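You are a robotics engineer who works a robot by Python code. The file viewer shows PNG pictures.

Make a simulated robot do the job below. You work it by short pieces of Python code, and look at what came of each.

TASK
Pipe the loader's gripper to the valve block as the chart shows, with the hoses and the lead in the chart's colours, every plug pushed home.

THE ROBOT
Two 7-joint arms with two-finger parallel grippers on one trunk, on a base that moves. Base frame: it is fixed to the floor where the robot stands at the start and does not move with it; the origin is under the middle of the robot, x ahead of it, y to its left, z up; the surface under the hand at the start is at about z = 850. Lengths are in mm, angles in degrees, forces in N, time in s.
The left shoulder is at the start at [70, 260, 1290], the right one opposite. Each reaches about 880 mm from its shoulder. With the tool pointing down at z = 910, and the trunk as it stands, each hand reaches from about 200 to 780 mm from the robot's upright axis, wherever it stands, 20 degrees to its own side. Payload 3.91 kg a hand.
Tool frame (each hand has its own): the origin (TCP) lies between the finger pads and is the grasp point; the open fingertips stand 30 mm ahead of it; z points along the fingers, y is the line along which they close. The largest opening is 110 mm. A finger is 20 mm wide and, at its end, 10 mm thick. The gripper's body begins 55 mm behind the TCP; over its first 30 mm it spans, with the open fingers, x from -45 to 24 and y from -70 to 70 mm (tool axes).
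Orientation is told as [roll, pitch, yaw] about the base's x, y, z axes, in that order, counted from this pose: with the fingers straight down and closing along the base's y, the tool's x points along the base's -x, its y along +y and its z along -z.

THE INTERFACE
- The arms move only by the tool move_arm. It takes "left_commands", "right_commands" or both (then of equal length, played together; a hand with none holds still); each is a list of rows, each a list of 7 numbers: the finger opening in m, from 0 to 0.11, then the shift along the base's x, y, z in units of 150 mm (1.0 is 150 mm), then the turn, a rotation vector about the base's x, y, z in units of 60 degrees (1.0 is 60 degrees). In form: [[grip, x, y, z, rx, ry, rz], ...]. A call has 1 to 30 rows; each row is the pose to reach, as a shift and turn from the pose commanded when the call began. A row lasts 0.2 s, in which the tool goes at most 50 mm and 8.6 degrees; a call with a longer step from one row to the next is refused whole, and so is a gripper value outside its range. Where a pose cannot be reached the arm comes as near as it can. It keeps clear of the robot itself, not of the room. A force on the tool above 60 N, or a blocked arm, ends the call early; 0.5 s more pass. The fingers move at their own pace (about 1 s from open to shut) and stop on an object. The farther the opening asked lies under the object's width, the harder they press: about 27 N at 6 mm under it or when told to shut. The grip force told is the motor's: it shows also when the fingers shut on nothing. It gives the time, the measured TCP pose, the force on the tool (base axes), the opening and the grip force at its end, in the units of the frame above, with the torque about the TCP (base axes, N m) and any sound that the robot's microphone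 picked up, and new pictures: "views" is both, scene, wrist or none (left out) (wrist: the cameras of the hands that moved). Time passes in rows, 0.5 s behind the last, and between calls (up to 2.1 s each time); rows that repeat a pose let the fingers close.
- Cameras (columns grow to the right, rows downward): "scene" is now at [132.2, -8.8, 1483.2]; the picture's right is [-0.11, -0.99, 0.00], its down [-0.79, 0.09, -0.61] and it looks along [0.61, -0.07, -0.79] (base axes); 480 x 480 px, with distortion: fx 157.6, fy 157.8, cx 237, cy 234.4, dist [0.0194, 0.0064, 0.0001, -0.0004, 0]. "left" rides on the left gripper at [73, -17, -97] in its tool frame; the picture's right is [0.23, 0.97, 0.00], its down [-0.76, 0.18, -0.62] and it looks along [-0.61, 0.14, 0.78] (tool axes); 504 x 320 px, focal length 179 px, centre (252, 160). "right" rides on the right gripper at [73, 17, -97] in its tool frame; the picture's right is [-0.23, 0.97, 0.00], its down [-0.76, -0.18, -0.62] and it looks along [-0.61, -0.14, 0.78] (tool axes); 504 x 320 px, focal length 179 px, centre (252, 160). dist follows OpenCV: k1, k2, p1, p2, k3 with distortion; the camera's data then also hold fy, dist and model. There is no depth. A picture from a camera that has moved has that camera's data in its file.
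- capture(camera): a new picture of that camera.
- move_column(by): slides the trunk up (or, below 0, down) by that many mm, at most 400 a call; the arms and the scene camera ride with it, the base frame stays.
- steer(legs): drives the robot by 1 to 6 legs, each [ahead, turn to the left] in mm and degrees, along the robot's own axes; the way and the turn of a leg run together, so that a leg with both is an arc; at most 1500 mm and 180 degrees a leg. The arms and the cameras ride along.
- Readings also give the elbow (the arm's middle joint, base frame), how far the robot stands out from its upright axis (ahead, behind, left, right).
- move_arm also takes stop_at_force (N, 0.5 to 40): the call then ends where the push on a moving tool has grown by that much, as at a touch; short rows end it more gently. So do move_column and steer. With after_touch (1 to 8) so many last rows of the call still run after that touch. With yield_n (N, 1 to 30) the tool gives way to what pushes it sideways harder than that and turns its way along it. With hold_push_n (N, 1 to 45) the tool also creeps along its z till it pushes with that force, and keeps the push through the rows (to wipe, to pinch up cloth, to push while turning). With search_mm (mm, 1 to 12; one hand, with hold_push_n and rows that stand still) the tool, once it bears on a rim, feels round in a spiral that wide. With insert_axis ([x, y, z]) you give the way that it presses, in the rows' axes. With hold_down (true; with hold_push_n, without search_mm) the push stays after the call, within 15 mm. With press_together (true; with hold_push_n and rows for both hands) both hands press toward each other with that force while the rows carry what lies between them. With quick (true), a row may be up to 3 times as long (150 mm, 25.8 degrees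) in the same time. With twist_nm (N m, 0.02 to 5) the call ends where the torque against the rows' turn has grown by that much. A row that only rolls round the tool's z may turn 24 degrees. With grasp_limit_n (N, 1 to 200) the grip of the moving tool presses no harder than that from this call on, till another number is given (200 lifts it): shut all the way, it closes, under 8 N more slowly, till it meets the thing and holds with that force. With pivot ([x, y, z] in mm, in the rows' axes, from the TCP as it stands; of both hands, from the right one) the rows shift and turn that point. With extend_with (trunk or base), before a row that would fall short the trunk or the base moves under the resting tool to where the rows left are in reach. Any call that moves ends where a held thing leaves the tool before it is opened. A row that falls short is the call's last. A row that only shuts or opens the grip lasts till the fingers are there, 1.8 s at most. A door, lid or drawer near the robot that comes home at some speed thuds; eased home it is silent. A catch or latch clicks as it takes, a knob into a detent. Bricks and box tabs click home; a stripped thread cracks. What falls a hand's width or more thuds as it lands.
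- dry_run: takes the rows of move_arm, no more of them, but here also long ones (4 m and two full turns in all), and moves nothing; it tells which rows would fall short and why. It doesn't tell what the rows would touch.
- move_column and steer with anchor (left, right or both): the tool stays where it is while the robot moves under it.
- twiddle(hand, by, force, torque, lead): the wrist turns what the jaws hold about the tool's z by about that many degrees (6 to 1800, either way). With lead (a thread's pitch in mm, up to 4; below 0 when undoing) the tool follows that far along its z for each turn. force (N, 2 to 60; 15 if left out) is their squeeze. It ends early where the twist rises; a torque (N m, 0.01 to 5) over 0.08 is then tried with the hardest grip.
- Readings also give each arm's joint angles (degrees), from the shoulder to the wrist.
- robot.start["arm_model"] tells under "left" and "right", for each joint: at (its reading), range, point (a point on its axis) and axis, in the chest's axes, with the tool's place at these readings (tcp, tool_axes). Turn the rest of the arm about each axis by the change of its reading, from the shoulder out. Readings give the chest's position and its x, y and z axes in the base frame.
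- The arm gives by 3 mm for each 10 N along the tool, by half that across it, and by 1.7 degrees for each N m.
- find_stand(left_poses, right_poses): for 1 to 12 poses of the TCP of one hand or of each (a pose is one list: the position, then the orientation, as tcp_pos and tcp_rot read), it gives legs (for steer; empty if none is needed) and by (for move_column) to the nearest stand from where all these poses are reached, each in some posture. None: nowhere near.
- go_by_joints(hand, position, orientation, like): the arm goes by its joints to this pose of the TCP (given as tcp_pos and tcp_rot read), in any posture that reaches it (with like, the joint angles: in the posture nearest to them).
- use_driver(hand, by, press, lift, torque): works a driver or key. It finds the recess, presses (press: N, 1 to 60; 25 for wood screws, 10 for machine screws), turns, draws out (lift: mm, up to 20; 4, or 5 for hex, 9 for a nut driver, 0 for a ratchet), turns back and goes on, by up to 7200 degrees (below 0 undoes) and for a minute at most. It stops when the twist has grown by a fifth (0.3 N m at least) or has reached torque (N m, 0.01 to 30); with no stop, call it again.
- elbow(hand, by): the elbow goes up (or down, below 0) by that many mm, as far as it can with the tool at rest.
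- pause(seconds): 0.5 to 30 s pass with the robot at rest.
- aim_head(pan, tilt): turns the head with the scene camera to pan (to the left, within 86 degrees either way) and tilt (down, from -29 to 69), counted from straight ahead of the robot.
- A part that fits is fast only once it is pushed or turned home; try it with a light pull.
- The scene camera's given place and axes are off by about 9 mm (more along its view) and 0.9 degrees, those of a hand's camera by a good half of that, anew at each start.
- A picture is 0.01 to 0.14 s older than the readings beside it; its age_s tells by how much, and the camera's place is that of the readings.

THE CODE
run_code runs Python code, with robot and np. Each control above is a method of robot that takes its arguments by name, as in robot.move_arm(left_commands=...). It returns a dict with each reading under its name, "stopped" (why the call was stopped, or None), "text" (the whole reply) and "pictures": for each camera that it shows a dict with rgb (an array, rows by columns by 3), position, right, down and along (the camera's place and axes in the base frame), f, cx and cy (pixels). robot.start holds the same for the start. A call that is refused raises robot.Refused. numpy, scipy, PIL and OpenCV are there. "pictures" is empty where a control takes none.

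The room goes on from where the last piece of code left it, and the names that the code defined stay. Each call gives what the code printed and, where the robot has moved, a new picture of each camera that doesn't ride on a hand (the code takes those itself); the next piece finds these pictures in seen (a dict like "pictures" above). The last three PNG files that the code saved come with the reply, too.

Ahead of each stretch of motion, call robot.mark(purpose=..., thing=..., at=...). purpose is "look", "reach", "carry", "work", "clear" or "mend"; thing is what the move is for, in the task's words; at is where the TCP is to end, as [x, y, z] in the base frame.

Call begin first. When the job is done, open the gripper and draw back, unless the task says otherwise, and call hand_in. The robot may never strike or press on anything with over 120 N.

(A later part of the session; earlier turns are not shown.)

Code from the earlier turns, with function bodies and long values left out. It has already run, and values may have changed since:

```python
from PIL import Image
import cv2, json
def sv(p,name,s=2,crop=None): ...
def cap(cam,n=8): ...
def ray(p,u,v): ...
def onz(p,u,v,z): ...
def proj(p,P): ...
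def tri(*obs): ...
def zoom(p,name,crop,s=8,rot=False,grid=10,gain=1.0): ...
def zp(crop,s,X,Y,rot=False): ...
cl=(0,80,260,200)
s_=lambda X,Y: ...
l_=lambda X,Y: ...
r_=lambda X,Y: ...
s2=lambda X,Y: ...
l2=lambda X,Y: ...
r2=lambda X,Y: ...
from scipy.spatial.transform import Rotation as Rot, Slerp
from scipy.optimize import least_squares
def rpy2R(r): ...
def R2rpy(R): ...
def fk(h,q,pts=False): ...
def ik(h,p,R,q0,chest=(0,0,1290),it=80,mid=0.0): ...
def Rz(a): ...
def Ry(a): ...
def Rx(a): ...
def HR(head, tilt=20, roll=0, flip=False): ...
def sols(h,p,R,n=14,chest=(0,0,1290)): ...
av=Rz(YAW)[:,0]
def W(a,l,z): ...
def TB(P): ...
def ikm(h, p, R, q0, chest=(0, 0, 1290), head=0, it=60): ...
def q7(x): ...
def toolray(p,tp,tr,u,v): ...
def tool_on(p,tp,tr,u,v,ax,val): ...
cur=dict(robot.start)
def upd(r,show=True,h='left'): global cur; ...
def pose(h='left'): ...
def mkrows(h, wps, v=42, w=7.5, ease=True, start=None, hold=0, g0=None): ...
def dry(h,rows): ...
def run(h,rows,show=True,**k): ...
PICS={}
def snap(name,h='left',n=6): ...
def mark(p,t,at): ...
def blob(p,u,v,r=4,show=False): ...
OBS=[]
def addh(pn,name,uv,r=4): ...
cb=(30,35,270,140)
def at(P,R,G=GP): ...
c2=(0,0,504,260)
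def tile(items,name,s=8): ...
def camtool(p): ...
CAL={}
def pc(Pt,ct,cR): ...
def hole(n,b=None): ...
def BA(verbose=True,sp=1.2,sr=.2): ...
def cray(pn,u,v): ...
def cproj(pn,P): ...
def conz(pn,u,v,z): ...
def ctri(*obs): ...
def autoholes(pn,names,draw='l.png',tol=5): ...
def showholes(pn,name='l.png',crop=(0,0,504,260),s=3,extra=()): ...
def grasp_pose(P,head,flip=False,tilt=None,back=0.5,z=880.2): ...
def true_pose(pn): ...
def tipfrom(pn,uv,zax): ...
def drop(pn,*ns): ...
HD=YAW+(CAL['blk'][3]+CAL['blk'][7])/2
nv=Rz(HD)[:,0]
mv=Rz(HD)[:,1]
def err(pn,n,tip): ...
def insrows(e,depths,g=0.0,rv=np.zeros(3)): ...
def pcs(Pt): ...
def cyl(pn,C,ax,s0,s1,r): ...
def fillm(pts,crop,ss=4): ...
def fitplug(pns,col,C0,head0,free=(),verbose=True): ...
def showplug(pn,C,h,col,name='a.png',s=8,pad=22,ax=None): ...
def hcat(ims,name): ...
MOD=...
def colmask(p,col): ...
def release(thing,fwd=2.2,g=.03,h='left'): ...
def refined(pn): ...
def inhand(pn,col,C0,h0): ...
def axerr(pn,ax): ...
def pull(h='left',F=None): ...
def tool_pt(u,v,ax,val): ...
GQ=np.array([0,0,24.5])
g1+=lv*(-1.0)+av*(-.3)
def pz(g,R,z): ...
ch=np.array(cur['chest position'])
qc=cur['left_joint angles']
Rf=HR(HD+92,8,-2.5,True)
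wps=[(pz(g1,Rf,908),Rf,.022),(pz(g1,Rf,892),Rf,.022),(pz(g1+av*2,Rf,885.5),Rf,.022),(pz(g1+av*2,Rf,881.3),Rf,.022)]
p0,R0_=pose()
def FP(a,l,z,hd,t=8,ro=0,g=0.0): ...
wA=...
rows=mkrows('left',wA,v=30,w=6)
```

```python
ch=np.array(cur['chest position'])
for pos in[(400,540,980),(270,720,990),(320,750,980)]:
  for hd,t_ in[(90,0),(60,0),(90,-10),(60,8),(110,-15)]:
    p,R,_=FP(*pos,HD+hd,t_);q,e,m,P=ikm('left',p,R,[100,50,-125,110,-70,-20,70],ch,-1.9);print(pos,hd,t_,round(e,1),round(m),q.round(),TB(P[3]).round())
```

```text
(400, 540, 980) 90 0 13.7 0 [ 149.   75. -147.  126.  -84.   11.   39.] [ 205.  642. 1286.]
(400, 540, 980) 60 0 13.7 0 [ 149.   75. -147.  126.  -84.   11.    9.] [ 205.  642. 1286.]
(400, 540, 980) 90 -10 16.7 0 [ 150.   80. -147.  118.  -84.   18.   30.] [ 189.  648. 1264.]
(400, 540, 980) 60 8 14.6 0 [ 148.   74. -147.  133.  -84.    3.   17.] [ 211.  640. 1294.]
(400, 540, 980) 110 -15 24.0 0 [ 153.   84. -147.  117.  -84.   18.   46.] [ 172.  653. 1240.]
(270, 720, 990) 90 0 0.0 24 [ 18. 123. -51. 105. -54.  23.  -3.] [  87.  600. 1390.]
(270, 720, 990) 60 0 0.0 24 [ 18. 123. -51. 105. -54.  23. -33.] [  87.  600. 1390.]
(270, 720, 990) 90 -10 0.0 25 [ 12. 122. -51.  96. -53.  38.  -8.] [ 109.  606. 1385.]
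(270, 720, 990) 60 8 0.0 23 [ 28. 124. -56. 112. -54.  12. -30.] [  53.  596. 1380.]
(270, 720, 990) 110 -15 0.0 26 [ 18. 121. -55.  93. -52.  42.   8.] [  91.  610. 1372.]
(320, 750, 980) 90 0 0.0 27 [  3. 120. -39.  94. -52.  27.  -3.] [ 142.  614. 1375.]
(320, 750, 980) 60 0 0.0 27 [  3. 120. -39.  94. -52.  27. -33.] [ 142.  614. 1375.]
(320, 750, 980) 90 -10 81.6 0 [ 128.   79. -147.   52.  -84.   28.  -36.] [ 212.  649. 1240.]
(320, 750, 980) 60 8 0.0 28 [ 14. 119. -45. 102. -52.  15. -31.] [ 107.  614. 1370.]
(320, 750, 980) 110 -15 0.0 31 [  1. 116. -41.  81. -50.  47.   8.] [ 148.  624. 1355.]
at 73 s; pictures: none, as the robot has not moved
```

```python
def track(wps,q,chest,hd=-1.9,n=4,p0=None):
    out=[];pp,RR=p0
    for p,R,_ in wps:
        sl=Slerp([0,1],Rot.from_matrix([RR,R]));worst=0;mm=99
        for s in np.linspace(0,1,n+1)[1:]:
            q,e,m,P=ikm('left',pp+(p-pp)*s,sl(s).as_matrix(),q,chest,hd,it=30);worst=max(worst,e);mm=min(mm,m)
        out.append('e%.0f m%.0f'%(worst,mm));pp,RR=p,R
    print(out,q.round(),TB(P[3]).round())
for dz in(76,):
  for end in [[(450,520,940),(330,750,950)],[(450,480,920),(280,720,920)],[(500,540,950),(400,790,960)]]:
    for hd,t_,ro in[(95,0,0),(95,0,-15),(95,-12,0)]:
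        print(dz,end,hd,t_,ro,end=' ')
        track([FP(745,193,933,HD+92,3),FP(660,193,933,HD+95,3),FP(*end[0],HD+hd,t_,ro),FP(*end[1],HD+hd,t_,ro)],np.array(cur['left_joint angles']),ch+[0,0,dz],p0=(p0+[0,0,dz],R0_))
```

```text
76 [(450, 520, 940), (330, 750, 950)] 95 0 0 ['e0 m8', 'e0 m19', 'e0 m11', 'e0 m4'] [ 26.  98. -48.  86. -69.   9.  -7.] [ 129.  652. 1318.]
76 [(450, 520, 940), (330, 750, 950)] 95 0 -15 ['e0 m8', 'e0 m19', 'e0 m7', 'e1 m0'] [ 124.   80. -147.   73.  -84.   10.  -11.] [ 207.  650. 1305.]
76 [(450, 520, 940), (330, 750, 950)] 95 -12 0 ['e0 m8', 'e0 m19', 'e0 m15', 'e0 m5'] [ -0.  94. -20.  70. -77.  22. -21.] [ 153.  654. 1299.]
76 [(450, 480, 920), (280, 720, 920)] 95 0 0 ['e0 m8', 'e0 m19', 'e0 m14', 'e0 m9'] [ 22. 106. -62.  99. -49.   9.   1.] [ 109.  644. 1357.]
76 [(450, 480, 920), (280, 720, 920)] 95 0 -15 ['e0 m8', 'e0 m19', 'e0 m11', 'e13 m0'] [ 125.   88. -147.   83.  -84.    3.   -7.] [ 163.  655. 1276.]
76 [(450, 480, 920), (280, 720, 920)] 95 -12 0 ['e0 m8', 'e0 m19', 'e0 m20', 'e0 m15'] [ 15. 104. -58.  88. -49.  27.  -6.] [ 124.  648. 1347.]
76 [(500, 540, 950), (400, 790, 960)] 95 0 0 ['e0 m8', 'e0 m19', 'e0 m12', 'e0 m5'] [ 105.   81. -119.   60.  -79.    9.  -20.] [ 214.  650. 1289.]
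76 [(500, 540, 950), (400, 790, 960)] 95 0 -15 ['e0 m8', 'e0 m19', 'e0 m7', 'e0 m0'] [  99.   63. -134.   39.  -84.   24.  -27.] [ 322.  615. 1289.]
76 [(500, 540, 950), (400, 790, 960)] 95 -12 0 ['e0 m8', 'e0 m19', 'e0 m16', 'e0 m4'] [  99.   69. -131.   35.  -80.   39.  -36.] [ 283.  632. 1284.]
at 73 s; pictures: none, as the robot has not moved
```

```python
PT=conz('H4',*zp((215,90,290,170),10,303,678,True),856.8);tp,tR=true_pose('H4');TIPH=tR.T@(PT-tp);print('tip',TIPH)
AXH=tR.T@Rz(HD+92)[:,0];AXH[1]=0;AXH/=np.linalg.norm(AXH);print(AXH)
mark('carry','second black hose',at(hole('g1')+8*nv,HR(HD,8,15,True),TIPH))
r=upd(robot.move_column(by=76))
snap('H5')
p0,R0_=pose()
wA=[FP(752,197,933,HD+92,4),FP(730,193,933,HD+92,3),FP(660,193,931,HD+95,3),FP(570,310,922,HD+100,-4),FP(400,550,920,HD+100,-12)]
rows=mkrows('left',wA,v=26,w=6);d=dry('left',rows)
dry('left',mkrows('left',wA+[FP(280,720,920,HD+100,-12)],v=42,w=8))
tile([(PICS['H4'],(215,90,290,170)),(PICS['H5'],(215,90,290,170))],'a.png',8)
```

```text
tip [ 3.00887516e+01 -3.66836658e-03  2.92304843e+01]
[0.98924765 0.         0.14625007]
t 74.4 stopped None | tcp [787.5, 134.1, 954.9] TB [767.6 221.  954.9] rot [-2.4, 8.6, -95.6] F [-0.1, -0.2, 0.7] open 12.1 26.4 q [92.0, -10.4, -145.9, 30.2, -66.2, 43.4, 43.7] elb [ 529.  222. 1266.] chest [107.3, -1.6, 1275.1]
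24 rows: every row is in reach
21 rows: every row is in reach
at 75 s; pictures: scene, t.png, a.png
```

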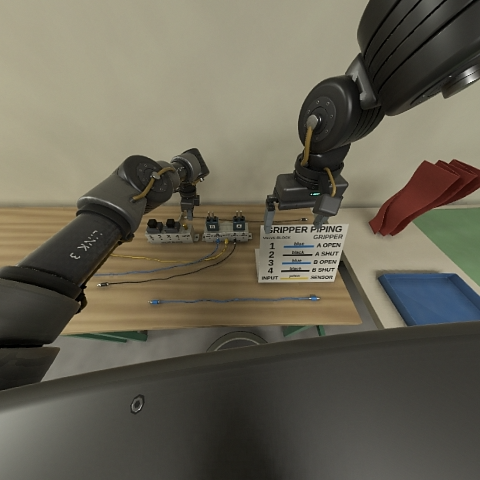

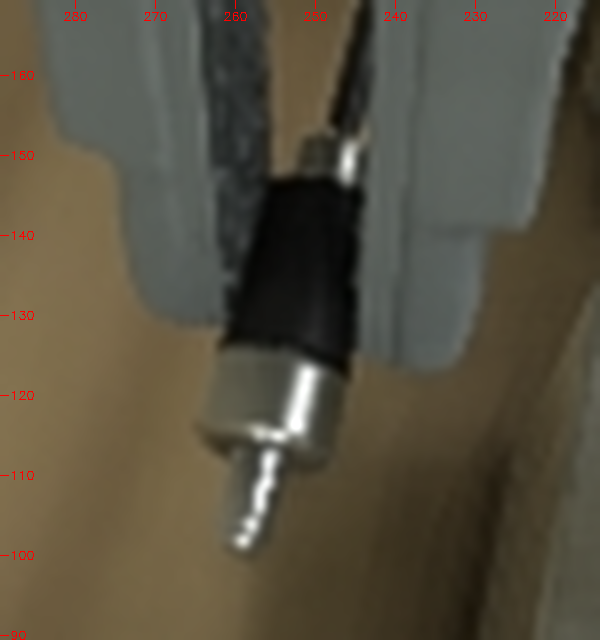

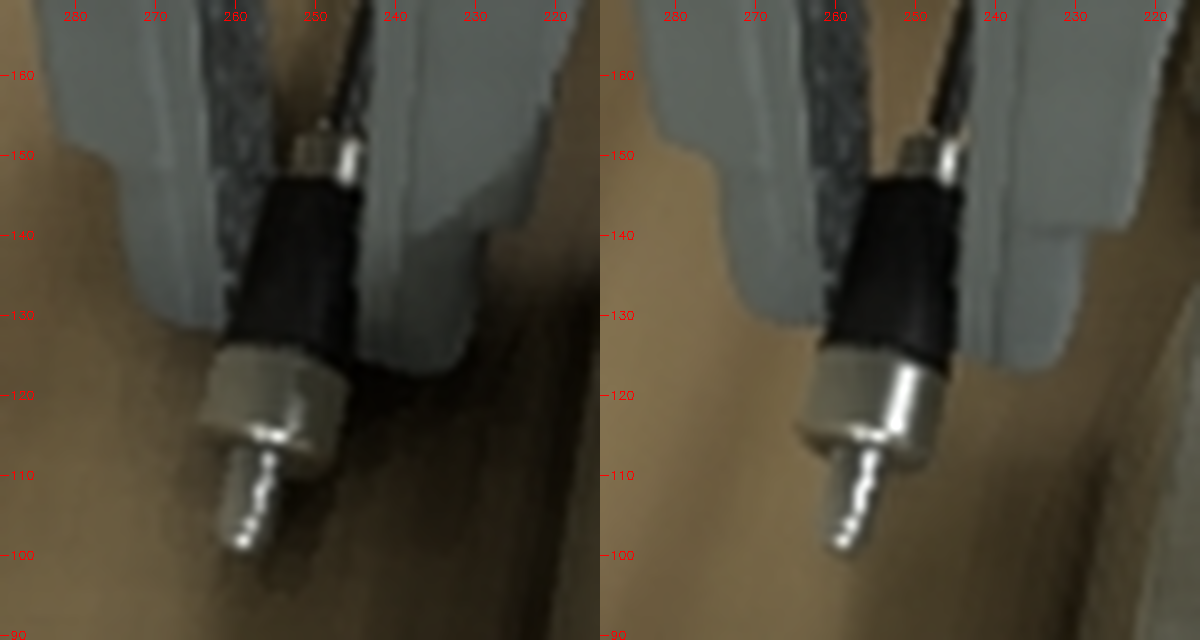

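```python
r=run('left',rows)
snap('H6');showholes('H6')
S2=cap('scene');zoom(S2,'s.png',(60,200,340,320),5,grid=20)
```

```text
t 79.7 stopped None | tcp [457.8, 509.0, 945.0] TB [398.2 556.9 945. ] rot [-0.2, -12.2, -87.1] F [0.3, 0.0, 0.0] open 12.1 27.0 q [99.8, 88.0, -116.1, 112.1, -69.1, 5.1, 28.0] elb [ 167.  653. 1270.] chest [105.4, -2.7, 1278.0]
{"left joints allow a turn about the tool's z of": [200.0, -140.0]}
at 80 s; pictures: scene, l.png, s.png
```

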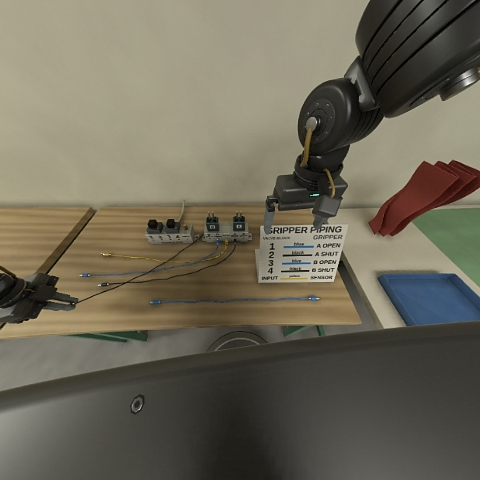

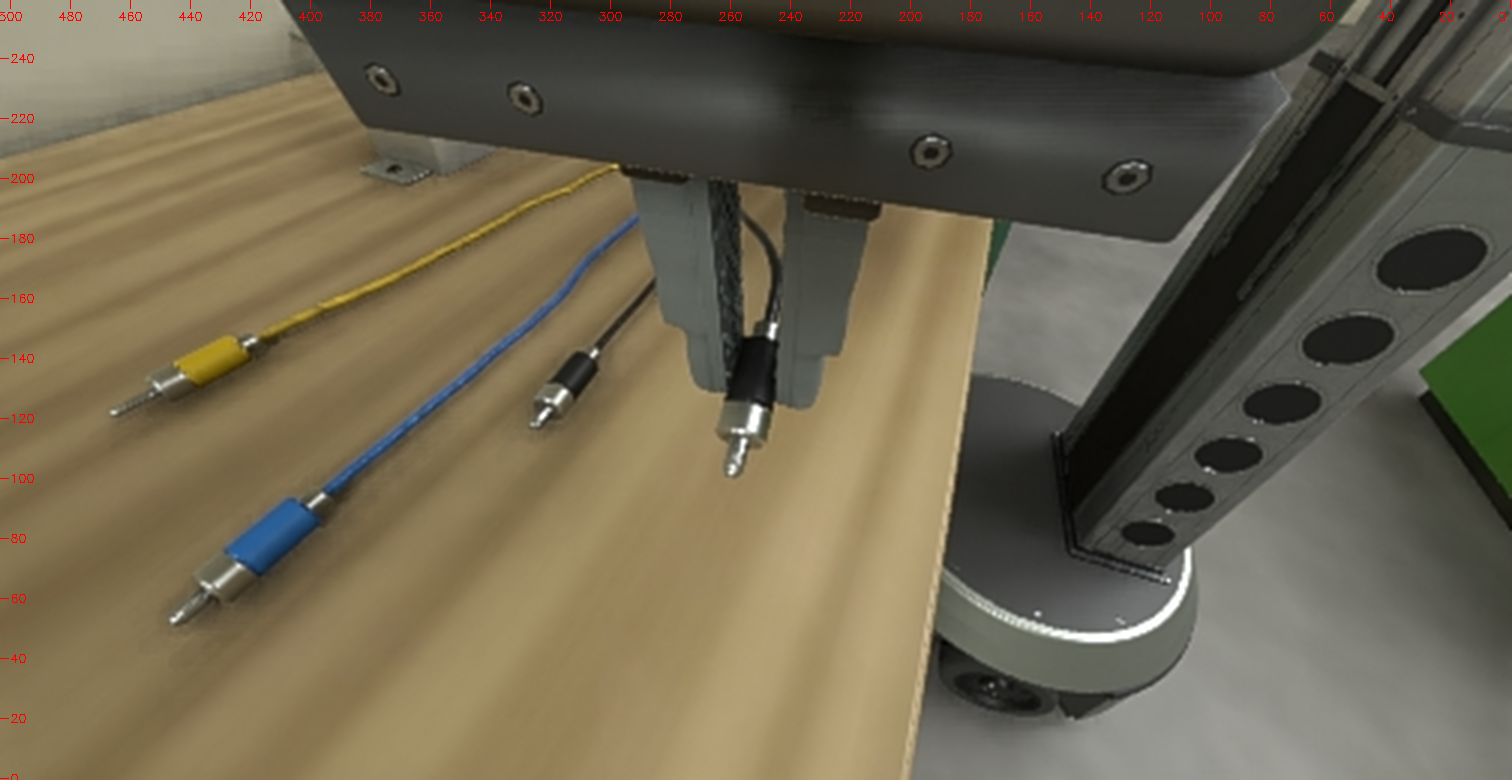

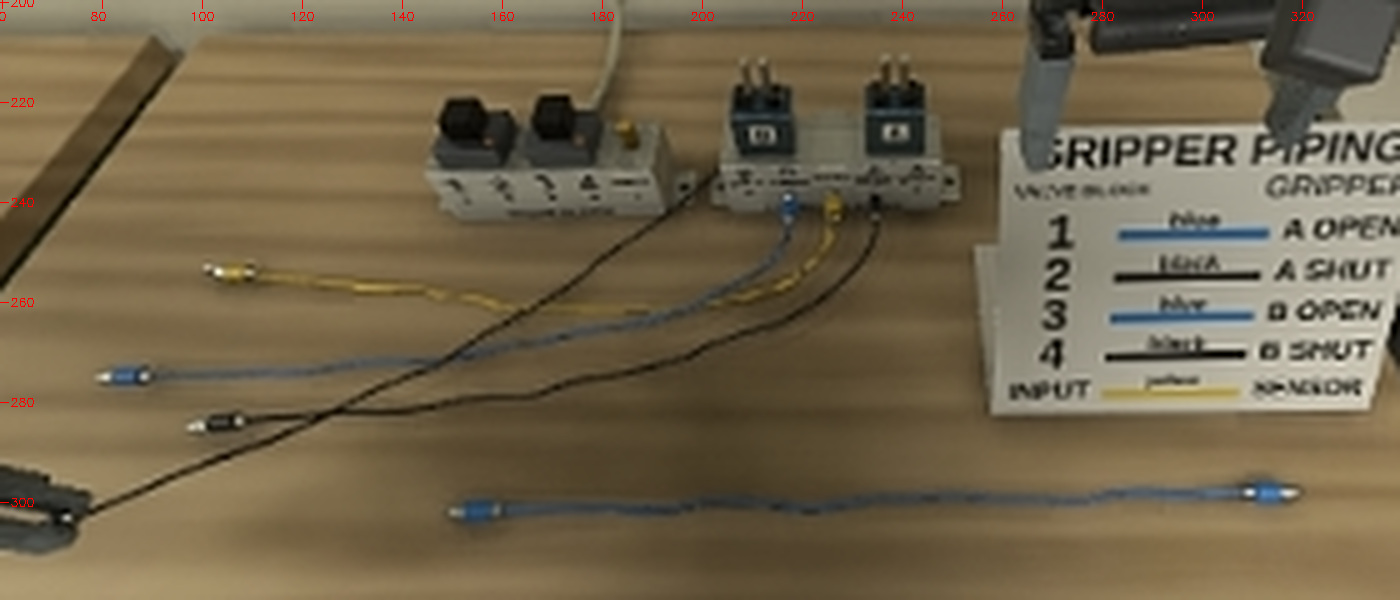

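```python
rows=mkrows('left',[FP(280,720,920,HD+100,-12)],v=12,ease=False);d=dry('left',rows)
if 'every row' in d['text']:
    r=run('left',rows,stop_at_force=5)
    snap('H7');showholes('H7')
    S2=cap('scene');zoom(S2,'s.png',(60,200,340,320),5,grid=20)
```

```text
18 rows: every row is in reach
t 88.5 stopped None | tcp [358.2, 687.7, 943.0] TB [279.3 723.3 943. ] rot [-0.2, -12.2, -87.1] F [0.6, -0.2, -0.3] open 12.1 27.4 q [84.4, 100.4, -102.3, 83.3, -75.2, 14.9, -12.5] elb [  86.  650. 1275.] chest [105.1, -2.4, 1277.8]
{"left joints allow a turn about the tool's z of": [160.0, -180.0]}
at 89 s; pictures: scene, l.png, s.png
```

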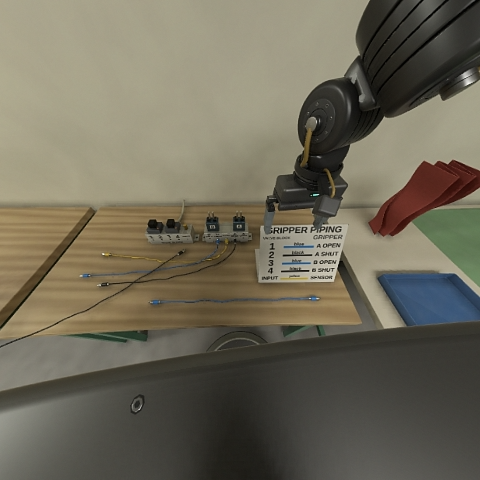

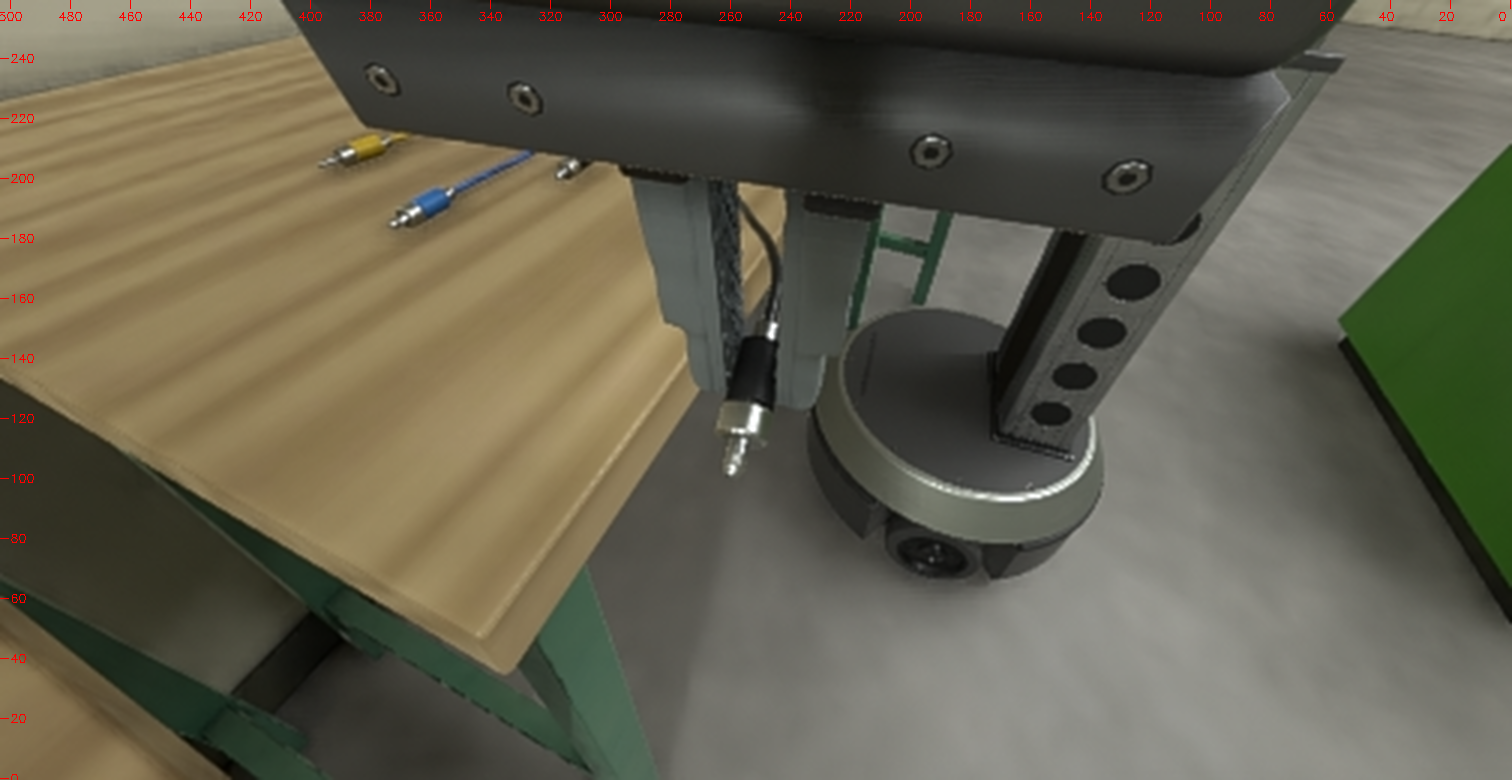

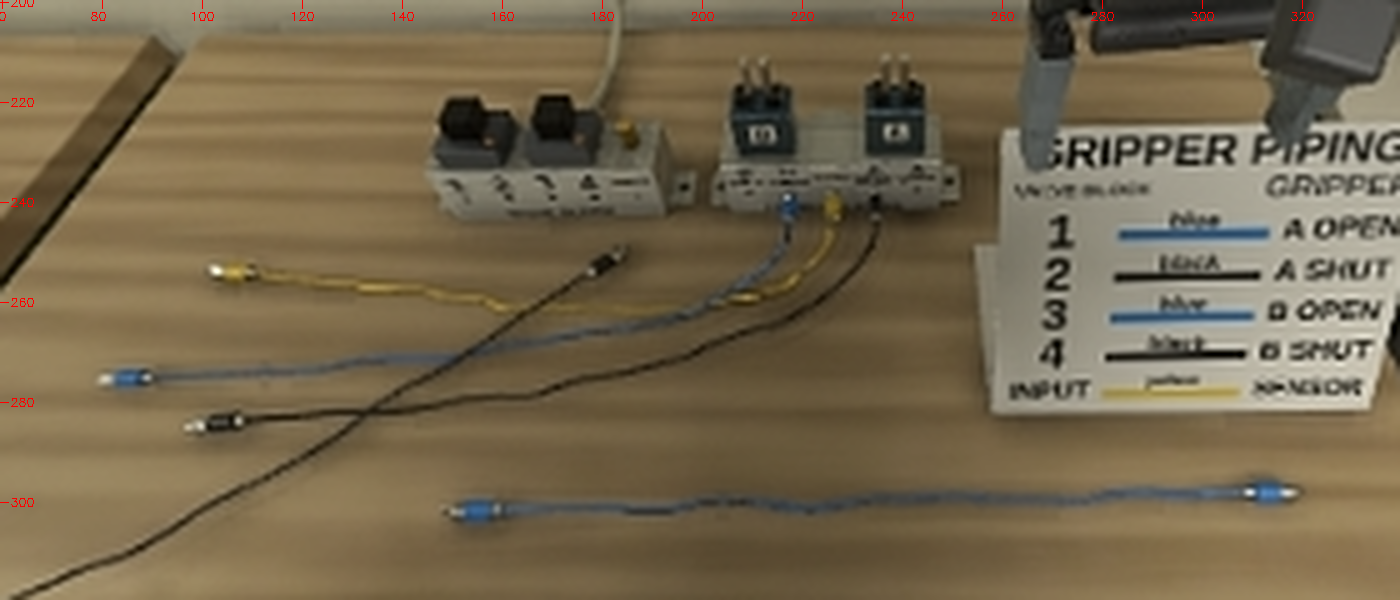

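```python
def viewtest(n,tip,so,t_,ro,names):
    R=HR(HD,t_,ro,True);p=at(hole(n)-so*nv,R,tip)
    print(n,so,t_,ro,{k:pc(R.T@(hole(k)-p),CAL['ct'],CAL['cR']).round().tolist() for k in names},'cam',TB(p+R@CAL['ct']).round())
    return p,R
for so,t_ in[(42,8),(42,14),(38,14),(42,18)]: viewtest('g1',TIPH,so,t_,15,['g1','g2','I','4','g5'])
pv,Rv=viewtest('g1',TIPH,40,16,15,['g1'])
wB=[FP(390,665,935,HD+65,-6),FP(490,520,950,HD+15,2),FP(520,350,950,HD-15,8,5),FP(550,200,915,HD-12,12,12),(pv,Rv,0)]
rows=mkrows('left',wB,v=34,w=6.5);d=dry('left',rows)
Ri=HR(HD,8.4,15,True)
dry('left',mkrows('left',wB+[(at(hole('g1')+16*nv,Ri,TIPH),Ri,0)],v=44,w=8))
```

```text
g1 42 8 15 {'g1': [276.0, 34.0], 'g2': [325.0, 50.0], 'I': [54.0, -39.0], '4': [-101.0, -89.0], 'g5': [422.0, 82.0]} cam [ 662.  187. 1008.]
g1 42 14 15 {'g1': [275.0, 35.0], 'g2': [322.0, 52.0], 'I': [61.0, -42.0], '4': [-87.0, -96.0], 'g5': [415.0, 86.0]} cam [ 648.  188. 1010.]
g1 38 14 15 {'g1': [273.0, 43.0], 'g2': [320.0, 59.0], 'I': [63.0, -30.0], '4': [-81.0, -79.0], 'g5': [413.0, 91.0]} cam [ 652.  188. 1010.]
g1 42 18 15 {'g1': [274.0, 37.0], 'g2': [320.0, 54.0], 'I': [67.0, -43.0], '4': [-77.0, -99.0], 'g5': [411.0, 89.0]} cam [ 638.  188. 1010.]
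g1 40 16 15 {'g1': [273.0, 39.0]} cam [ 645.  188. 1010.]
28 rows: every row is in reach
24 rows: every row is in reach
at 89 s; pictures: scene
```

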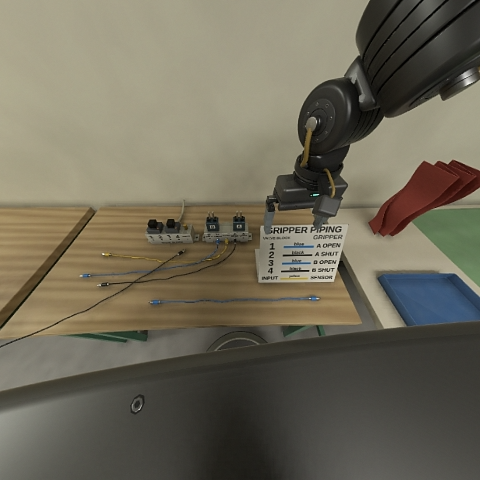

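```python
Rv=HR(HD,13,15,True);pv=at(hole('g1')-48*nv+[0,0,7],Rv,TIPH)
wB[-1]=(pv,Rv,0)
rows=mkrows('left',wB,v=34,w=6.5)
r=run('left',rows)
snap('M1');showholes('M1',extra=[cproj('M1',hole(n)) for n in('g1','g2','g5')]+[pc(TIPH,CAL['ct'],CAL['cR'])])
zoom(PICS['M1'],'a.png',(220,0,440,170),6,rot=True,gain=1.2)
S2=cap('scene');zoom(S2,'s.png',(60,200,340,320),5,grid=20)
```

```text
t 94.8 stopped None | tcp [603.5, 75.4, 911.7] TB [591.3 142.2 911.7] rot [15.6, 12.7, 176.2] F [-0.5, 0.7, -0.7] open 12.1 26.9 q [81.1, 25.1, -102.3, 107.9, -58.4, -21.4, -16.8] elb [ 493.  438. 1220.] chest [105.4, -2.5, 1279.6]
{"left joints allow a turn about the tool's z of": [160.0, -190.0]}
at 98 s; pictures: scene, l.png, a.png, s.png
```

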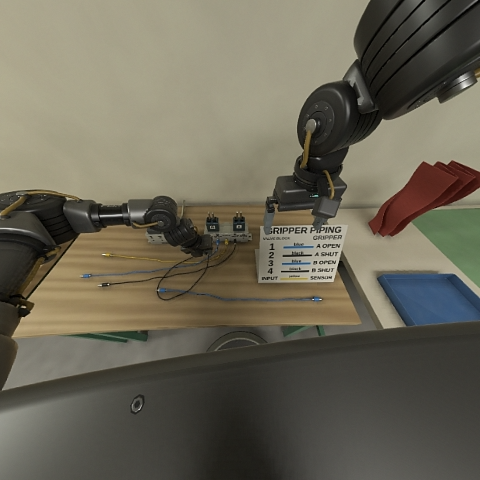

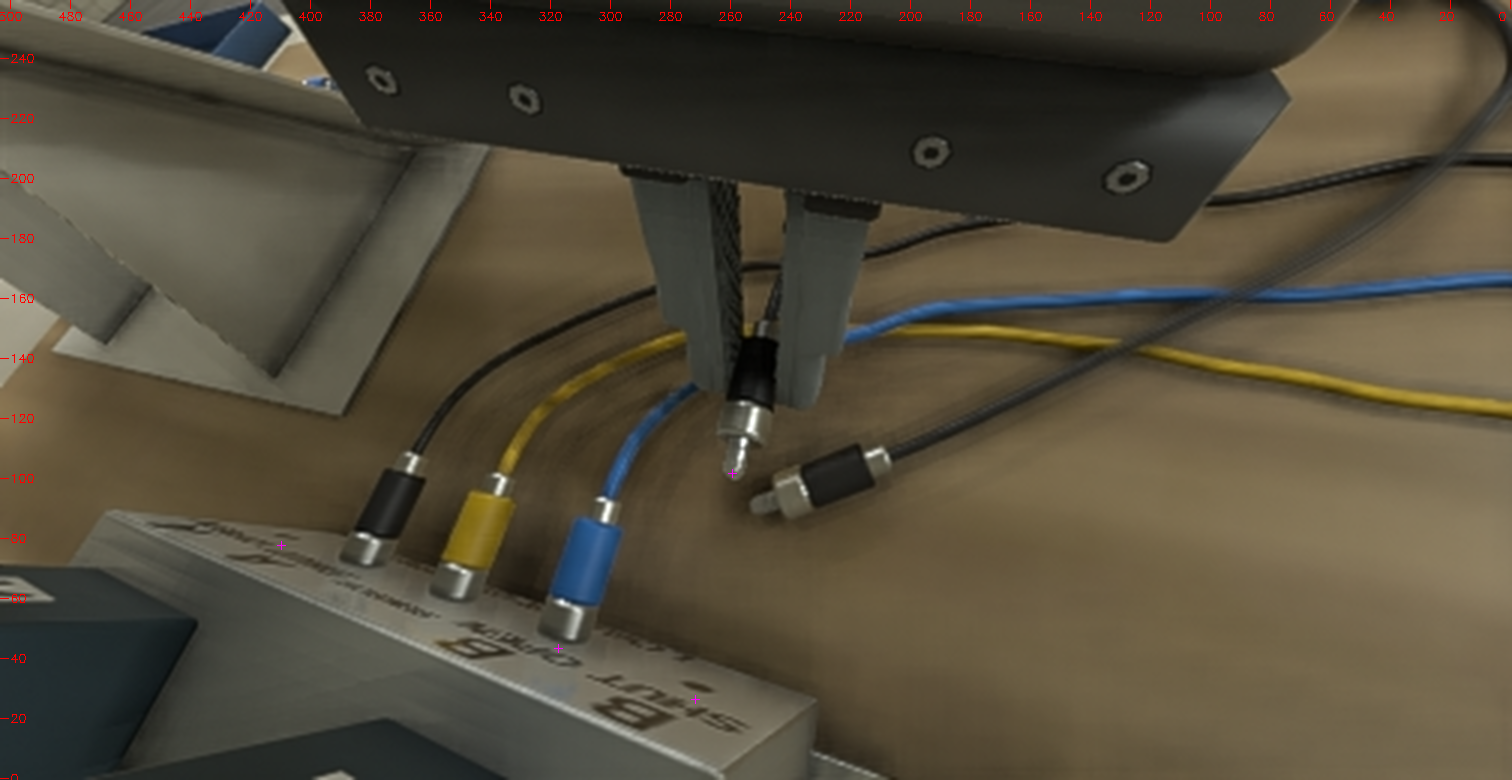

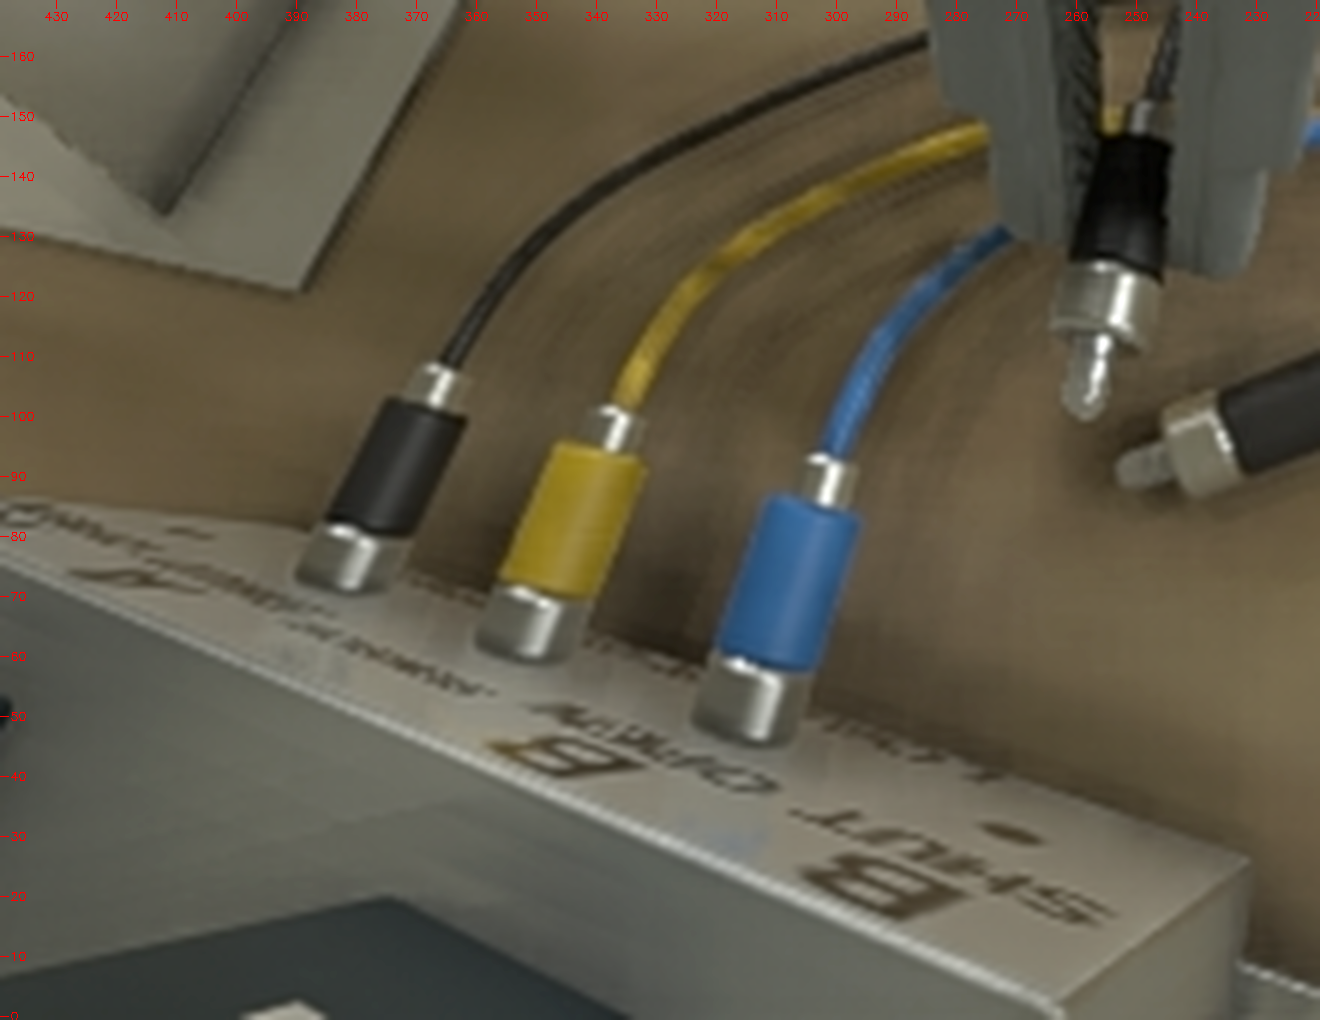

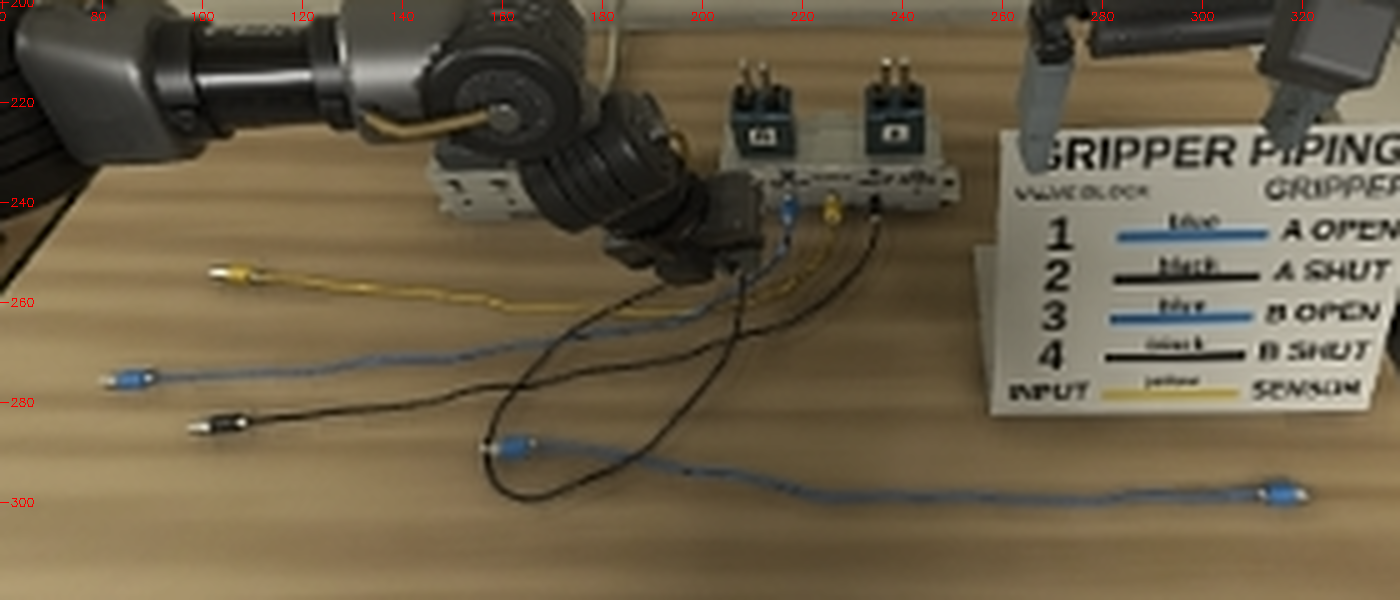

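```python
cM=(220,0,440,170)
addh('M1','g1',zp(cM,6,1012,833,True),7);OBS.append(('M1','g5',np.array(zp(cM,6,190,533,True))))
print(zp(cM,6,1012,833,True))
BA(False)
print('err',err('M1','g1',TIPH).round(2),'corr',TB(true_pose('M1')[0]-PICS['M1']['tp']).round(2))
for n,col,so in[('g2','blue',18.8),('g3','yellow',19.3),('g4','black',18.8)]:
    C=hole(n)-so*nv;print(n,cproj('M1',C).round(1))
ims=[showplug('M1',hole(n)-so*nv,HD,col,'/tmp/x.png',8,pad=12) for n,col,so in[('g2','blue',18.8),('g3','yellow',19.3),('g4','black',18.8)]]
hcat(ims,'a.png')
print('front left bottom',TB(conz('M1',*zp(cM,6,1248,860,True),850)).round(1),'top',TB(conz('M1',*zp(cM,6,1060,1008,True),918)).round(1))
tile([(PICS['H4'],(235,90,280,160)),(PICS['M1'],(235,90,280,160))],'b.png',10)
```

```text
M1 g1 [270.8  30.7] [270.73  30.77] 15.6
(270.83333333333337, 30.666666666666657)
err [45.81 -0.4  -9.75] corr [2.06 0.16 0.26]
g2 [307.4  73.9]
g3 [342.7  84.7]
g4 [372.5  92.6]
front left bottom [676.2 155.8 850. ] top [676.9 156.2 918. ]
at 98 s; pictures: a.png, t.png, b.png
```

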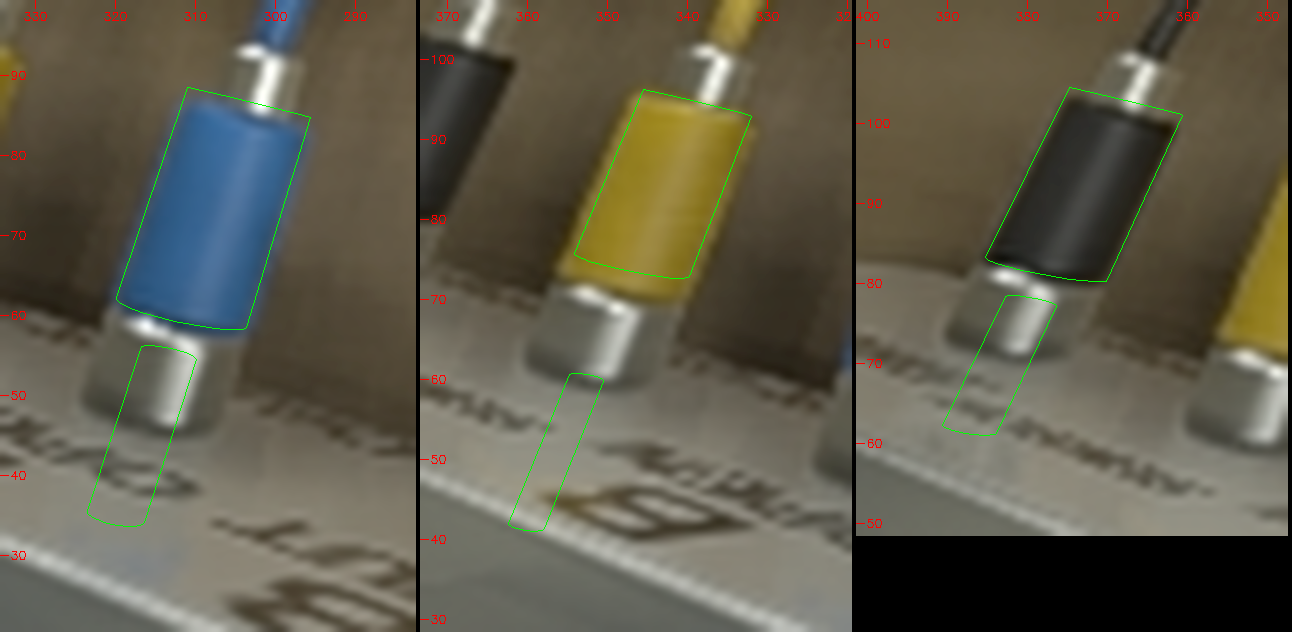

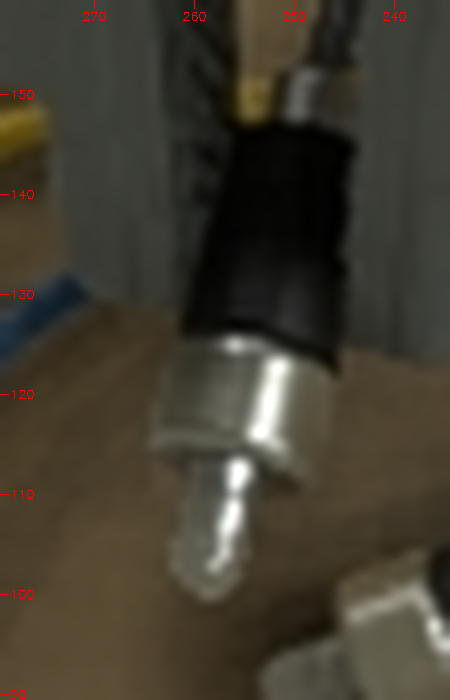

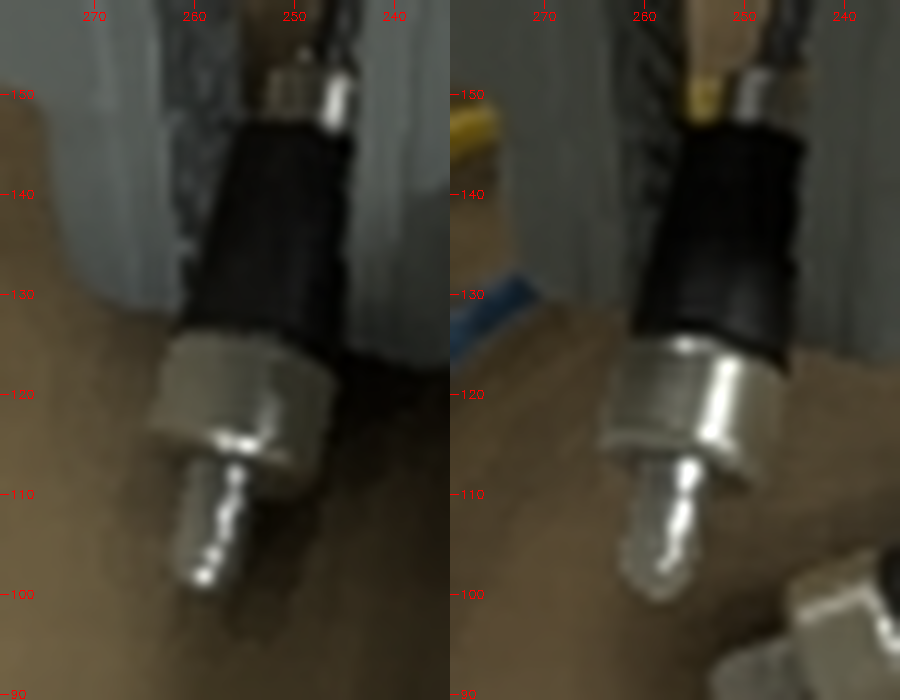

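```python
TIP=TIPH+np.array([0.3,0,0.35]);TIP[1]=-0.2
def Rins(ax,roll,flip):
    t=np.degrees(np.arctan2(ax[2],abs(ax[0])));return HR(HD,t,roll,flip)
Ri=Rins(AXH,15,True)
rows=mkrows('left',[(at(hole('g1')-26*nv+[0,0,1.5],Ri,TIP),Ri,0),(at(hole('g1')-10*nv,Ri,TIP),Ri,0)],v=9,w=2,start=true_pose('M1'))
r=run('left',rows)
snap('M2');print('by readings',err('M2','g1',TIP).round(2))
ims=[showplug('M2',hole(n)-so*nv,HD,col,'/tmp/x.png',8,pad=12) for n,col,so in[('g2','blue',18.3),('g4','black',18.5)]]
hcat(ims,'a.png');showholes('M2',extra=[cproj('M2',hole('g1'))])
MOD['blue'].update(L=19.5,r=6.6)
def fitaxis(pn,col,C0):
    z=MOD[col]['z'];MOD[col]['z']=C0[2]
    C,h,m=fitplug([pn],col,C0,HD,verbose=False);MOD[col]['z']=z;d=C-C0;return np.array([d@nv,d@mv]).round(2),round(h-HD,1)
for pn in('M1','M2'): print(pn,fitaxis(pn,'blue',hole('g2')-18.3*nv),fitaxis(pn,'yellow',hole('g3')-18.3*nv))
```

```text
t 99.9 stopped None | tcp [640.8, 70.7, 904.8] TB [628.9 141.7 904.8] rot [15.1, 7.9, 175.0] F [0.1, -0.2, 0.2] open 12.1 26.9 q [82.5, 22.2, -102.9, 95.5, -57.7, -10.0, -24.1] elb [ 503.  417. 1224.] chest [105.1, -2.5, 1278.6]
{"left joints allow a turn about the tool's z of": [160.0, -200.0]}
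by readings [11.94  0.28  0.75]
M1 (array([0. , 0.1]), np.float64(-0.7)) (array([ 0.06, -0.01]), np.float64(-1.1))
M2 (array([-2.82, -1.06]), np.float64(-1.8)) (array([-2.31, -0.84]), np.float64(-1.8))
at 100 s; pictures: scene, x.png, a.png, l.png
```

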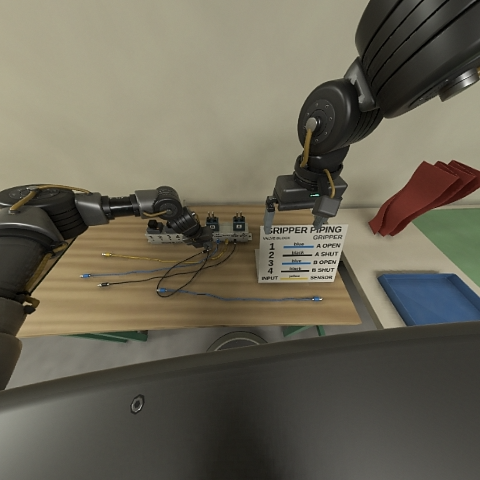

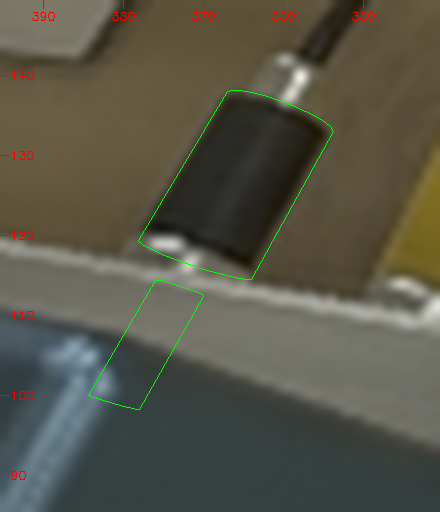

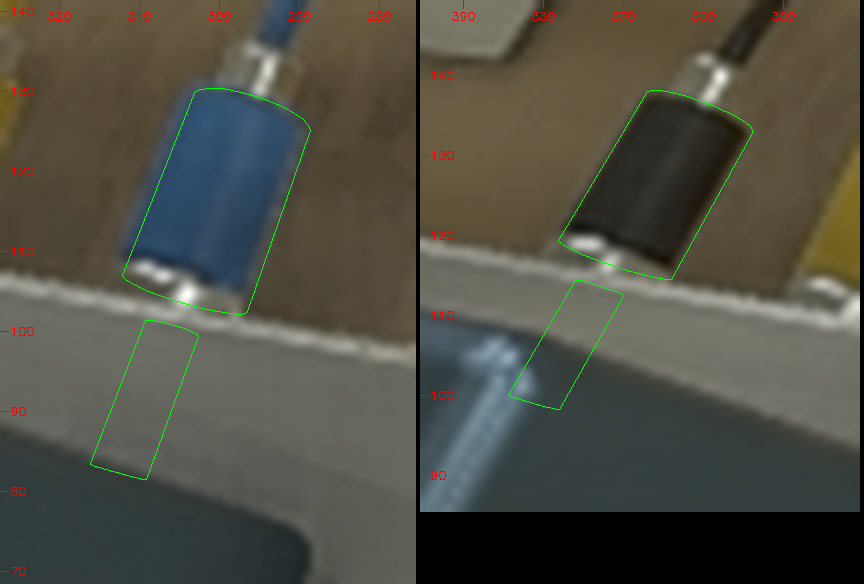

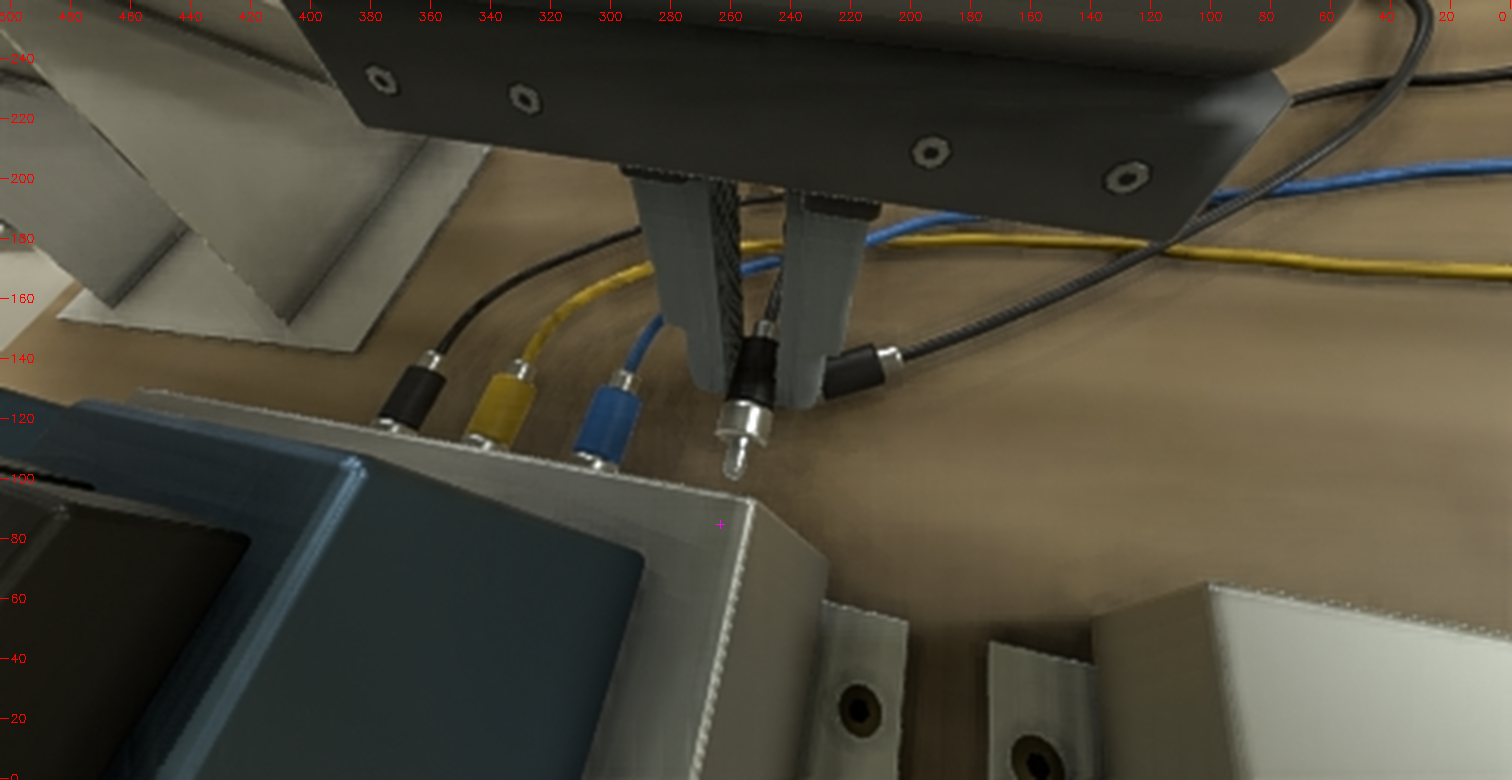

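```python
pts={'tl':((1060/2+(504-440)*3,1008/2+(260-170)*3),(752,497),918),'bl':((1248/2+192,860/2+270),(828,563),850),'tr':((108,513),(140,390),918),'foot':((345,414),(357,351),852),'foot2':((53,353),(60,318),852)}
def tiles(pn,uvs,r=9,s=12):
    out=[]
    for u,v in uvs:
        u0,v0=int(round(u)),int(round(v));pad=np.pad(PICS[pn]['rgb'],((20,20),(20,20),(0,0)),mode='edge')
        im=cv2.resize(pad[v0-r+20:v0+r+21,u0-r+20:u0+r+21],None,fx=s,fy=s,interpolation=cv2.INTER_LANCZOS4)
        im=np.clip(255*(im/255.)**.75,0,255).astype(np.uint8)
        cv2.circle(im,(int((u-u0+r+.5)*s),int((v-v0+r+.5)*s)),2,(255,0,0),-1);out.append(im)
    return np.hstack(out)
U1=[zp(c2,3,*v[0],True) for v in pts.values()];U2=[zp(c2,3,*v[1],True) for v in pts.values()]
Image.fromarray(np.vstack([tiles('M1',U1),tiles('M2',U2)])).save('a.png')
P3d=[conz('M1',*u,v[2]) for u,v in zip(U1,pts.values())]
for n,col in[('g2','blue'),('g3','yellow')]:
    d1,_=fitaxis('M1',col,hole(n)-18.3*nv);d2,_=fitaxis('M2',col,hole(n)-18.3*nv);C=hole(n)-18.3*nv
    P3d.append(C+nv*d1[0]+mv*d1[1]);U2.append(cproj('M2',C+nv*d2[0]+mv*d2[1]))
def pnp(pn,P3d,U,sig=.3,sp=1.2,sr=.15):
    tp,tR=PICS[pn]['tp'],PICS[pn]['tR']
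    def f(x):
        R=Rot.from_rotvec(np.radians(x[3:])).as_matrix()@tR
        return np.r_[((pcs((np.array(P3d)-tp-x[:3])@R)-np.array(U))/sig).ravel(),x[:2]/sp,x[2]/.7,x[3:]/sr]
    s=least_squares(f,np.zeros(6),loss='soft_l1');x=s.x
    CAL['ps'][pn]=(tp+x[:3],Rot.from_rotvec(np.radians(x[3:])).as_matrix()@tR)
    print('pnp',TB(x[:3]).round(2),x[3:].round(2),(s.fun[:-6]*sig).round(1))
pnp('M2',P3d,U2);print(err('M2','g1',TIP).round(2),axerr('M2',AXH).round(2))
```

```text
pnp [ 2.23  1.44 -0.32] [-0.27  0.09 -0.14] [-0.6 -0.2  0.1  1.9 -0.1  0.9 -1.1  0.7  0.1 -0.1  0.5 -0.8  0.5 -0.4]
[ 9.77 -0.98  1.07] [-0.03 -0.27  0.14]
at 100 s; pictures: a.png
```

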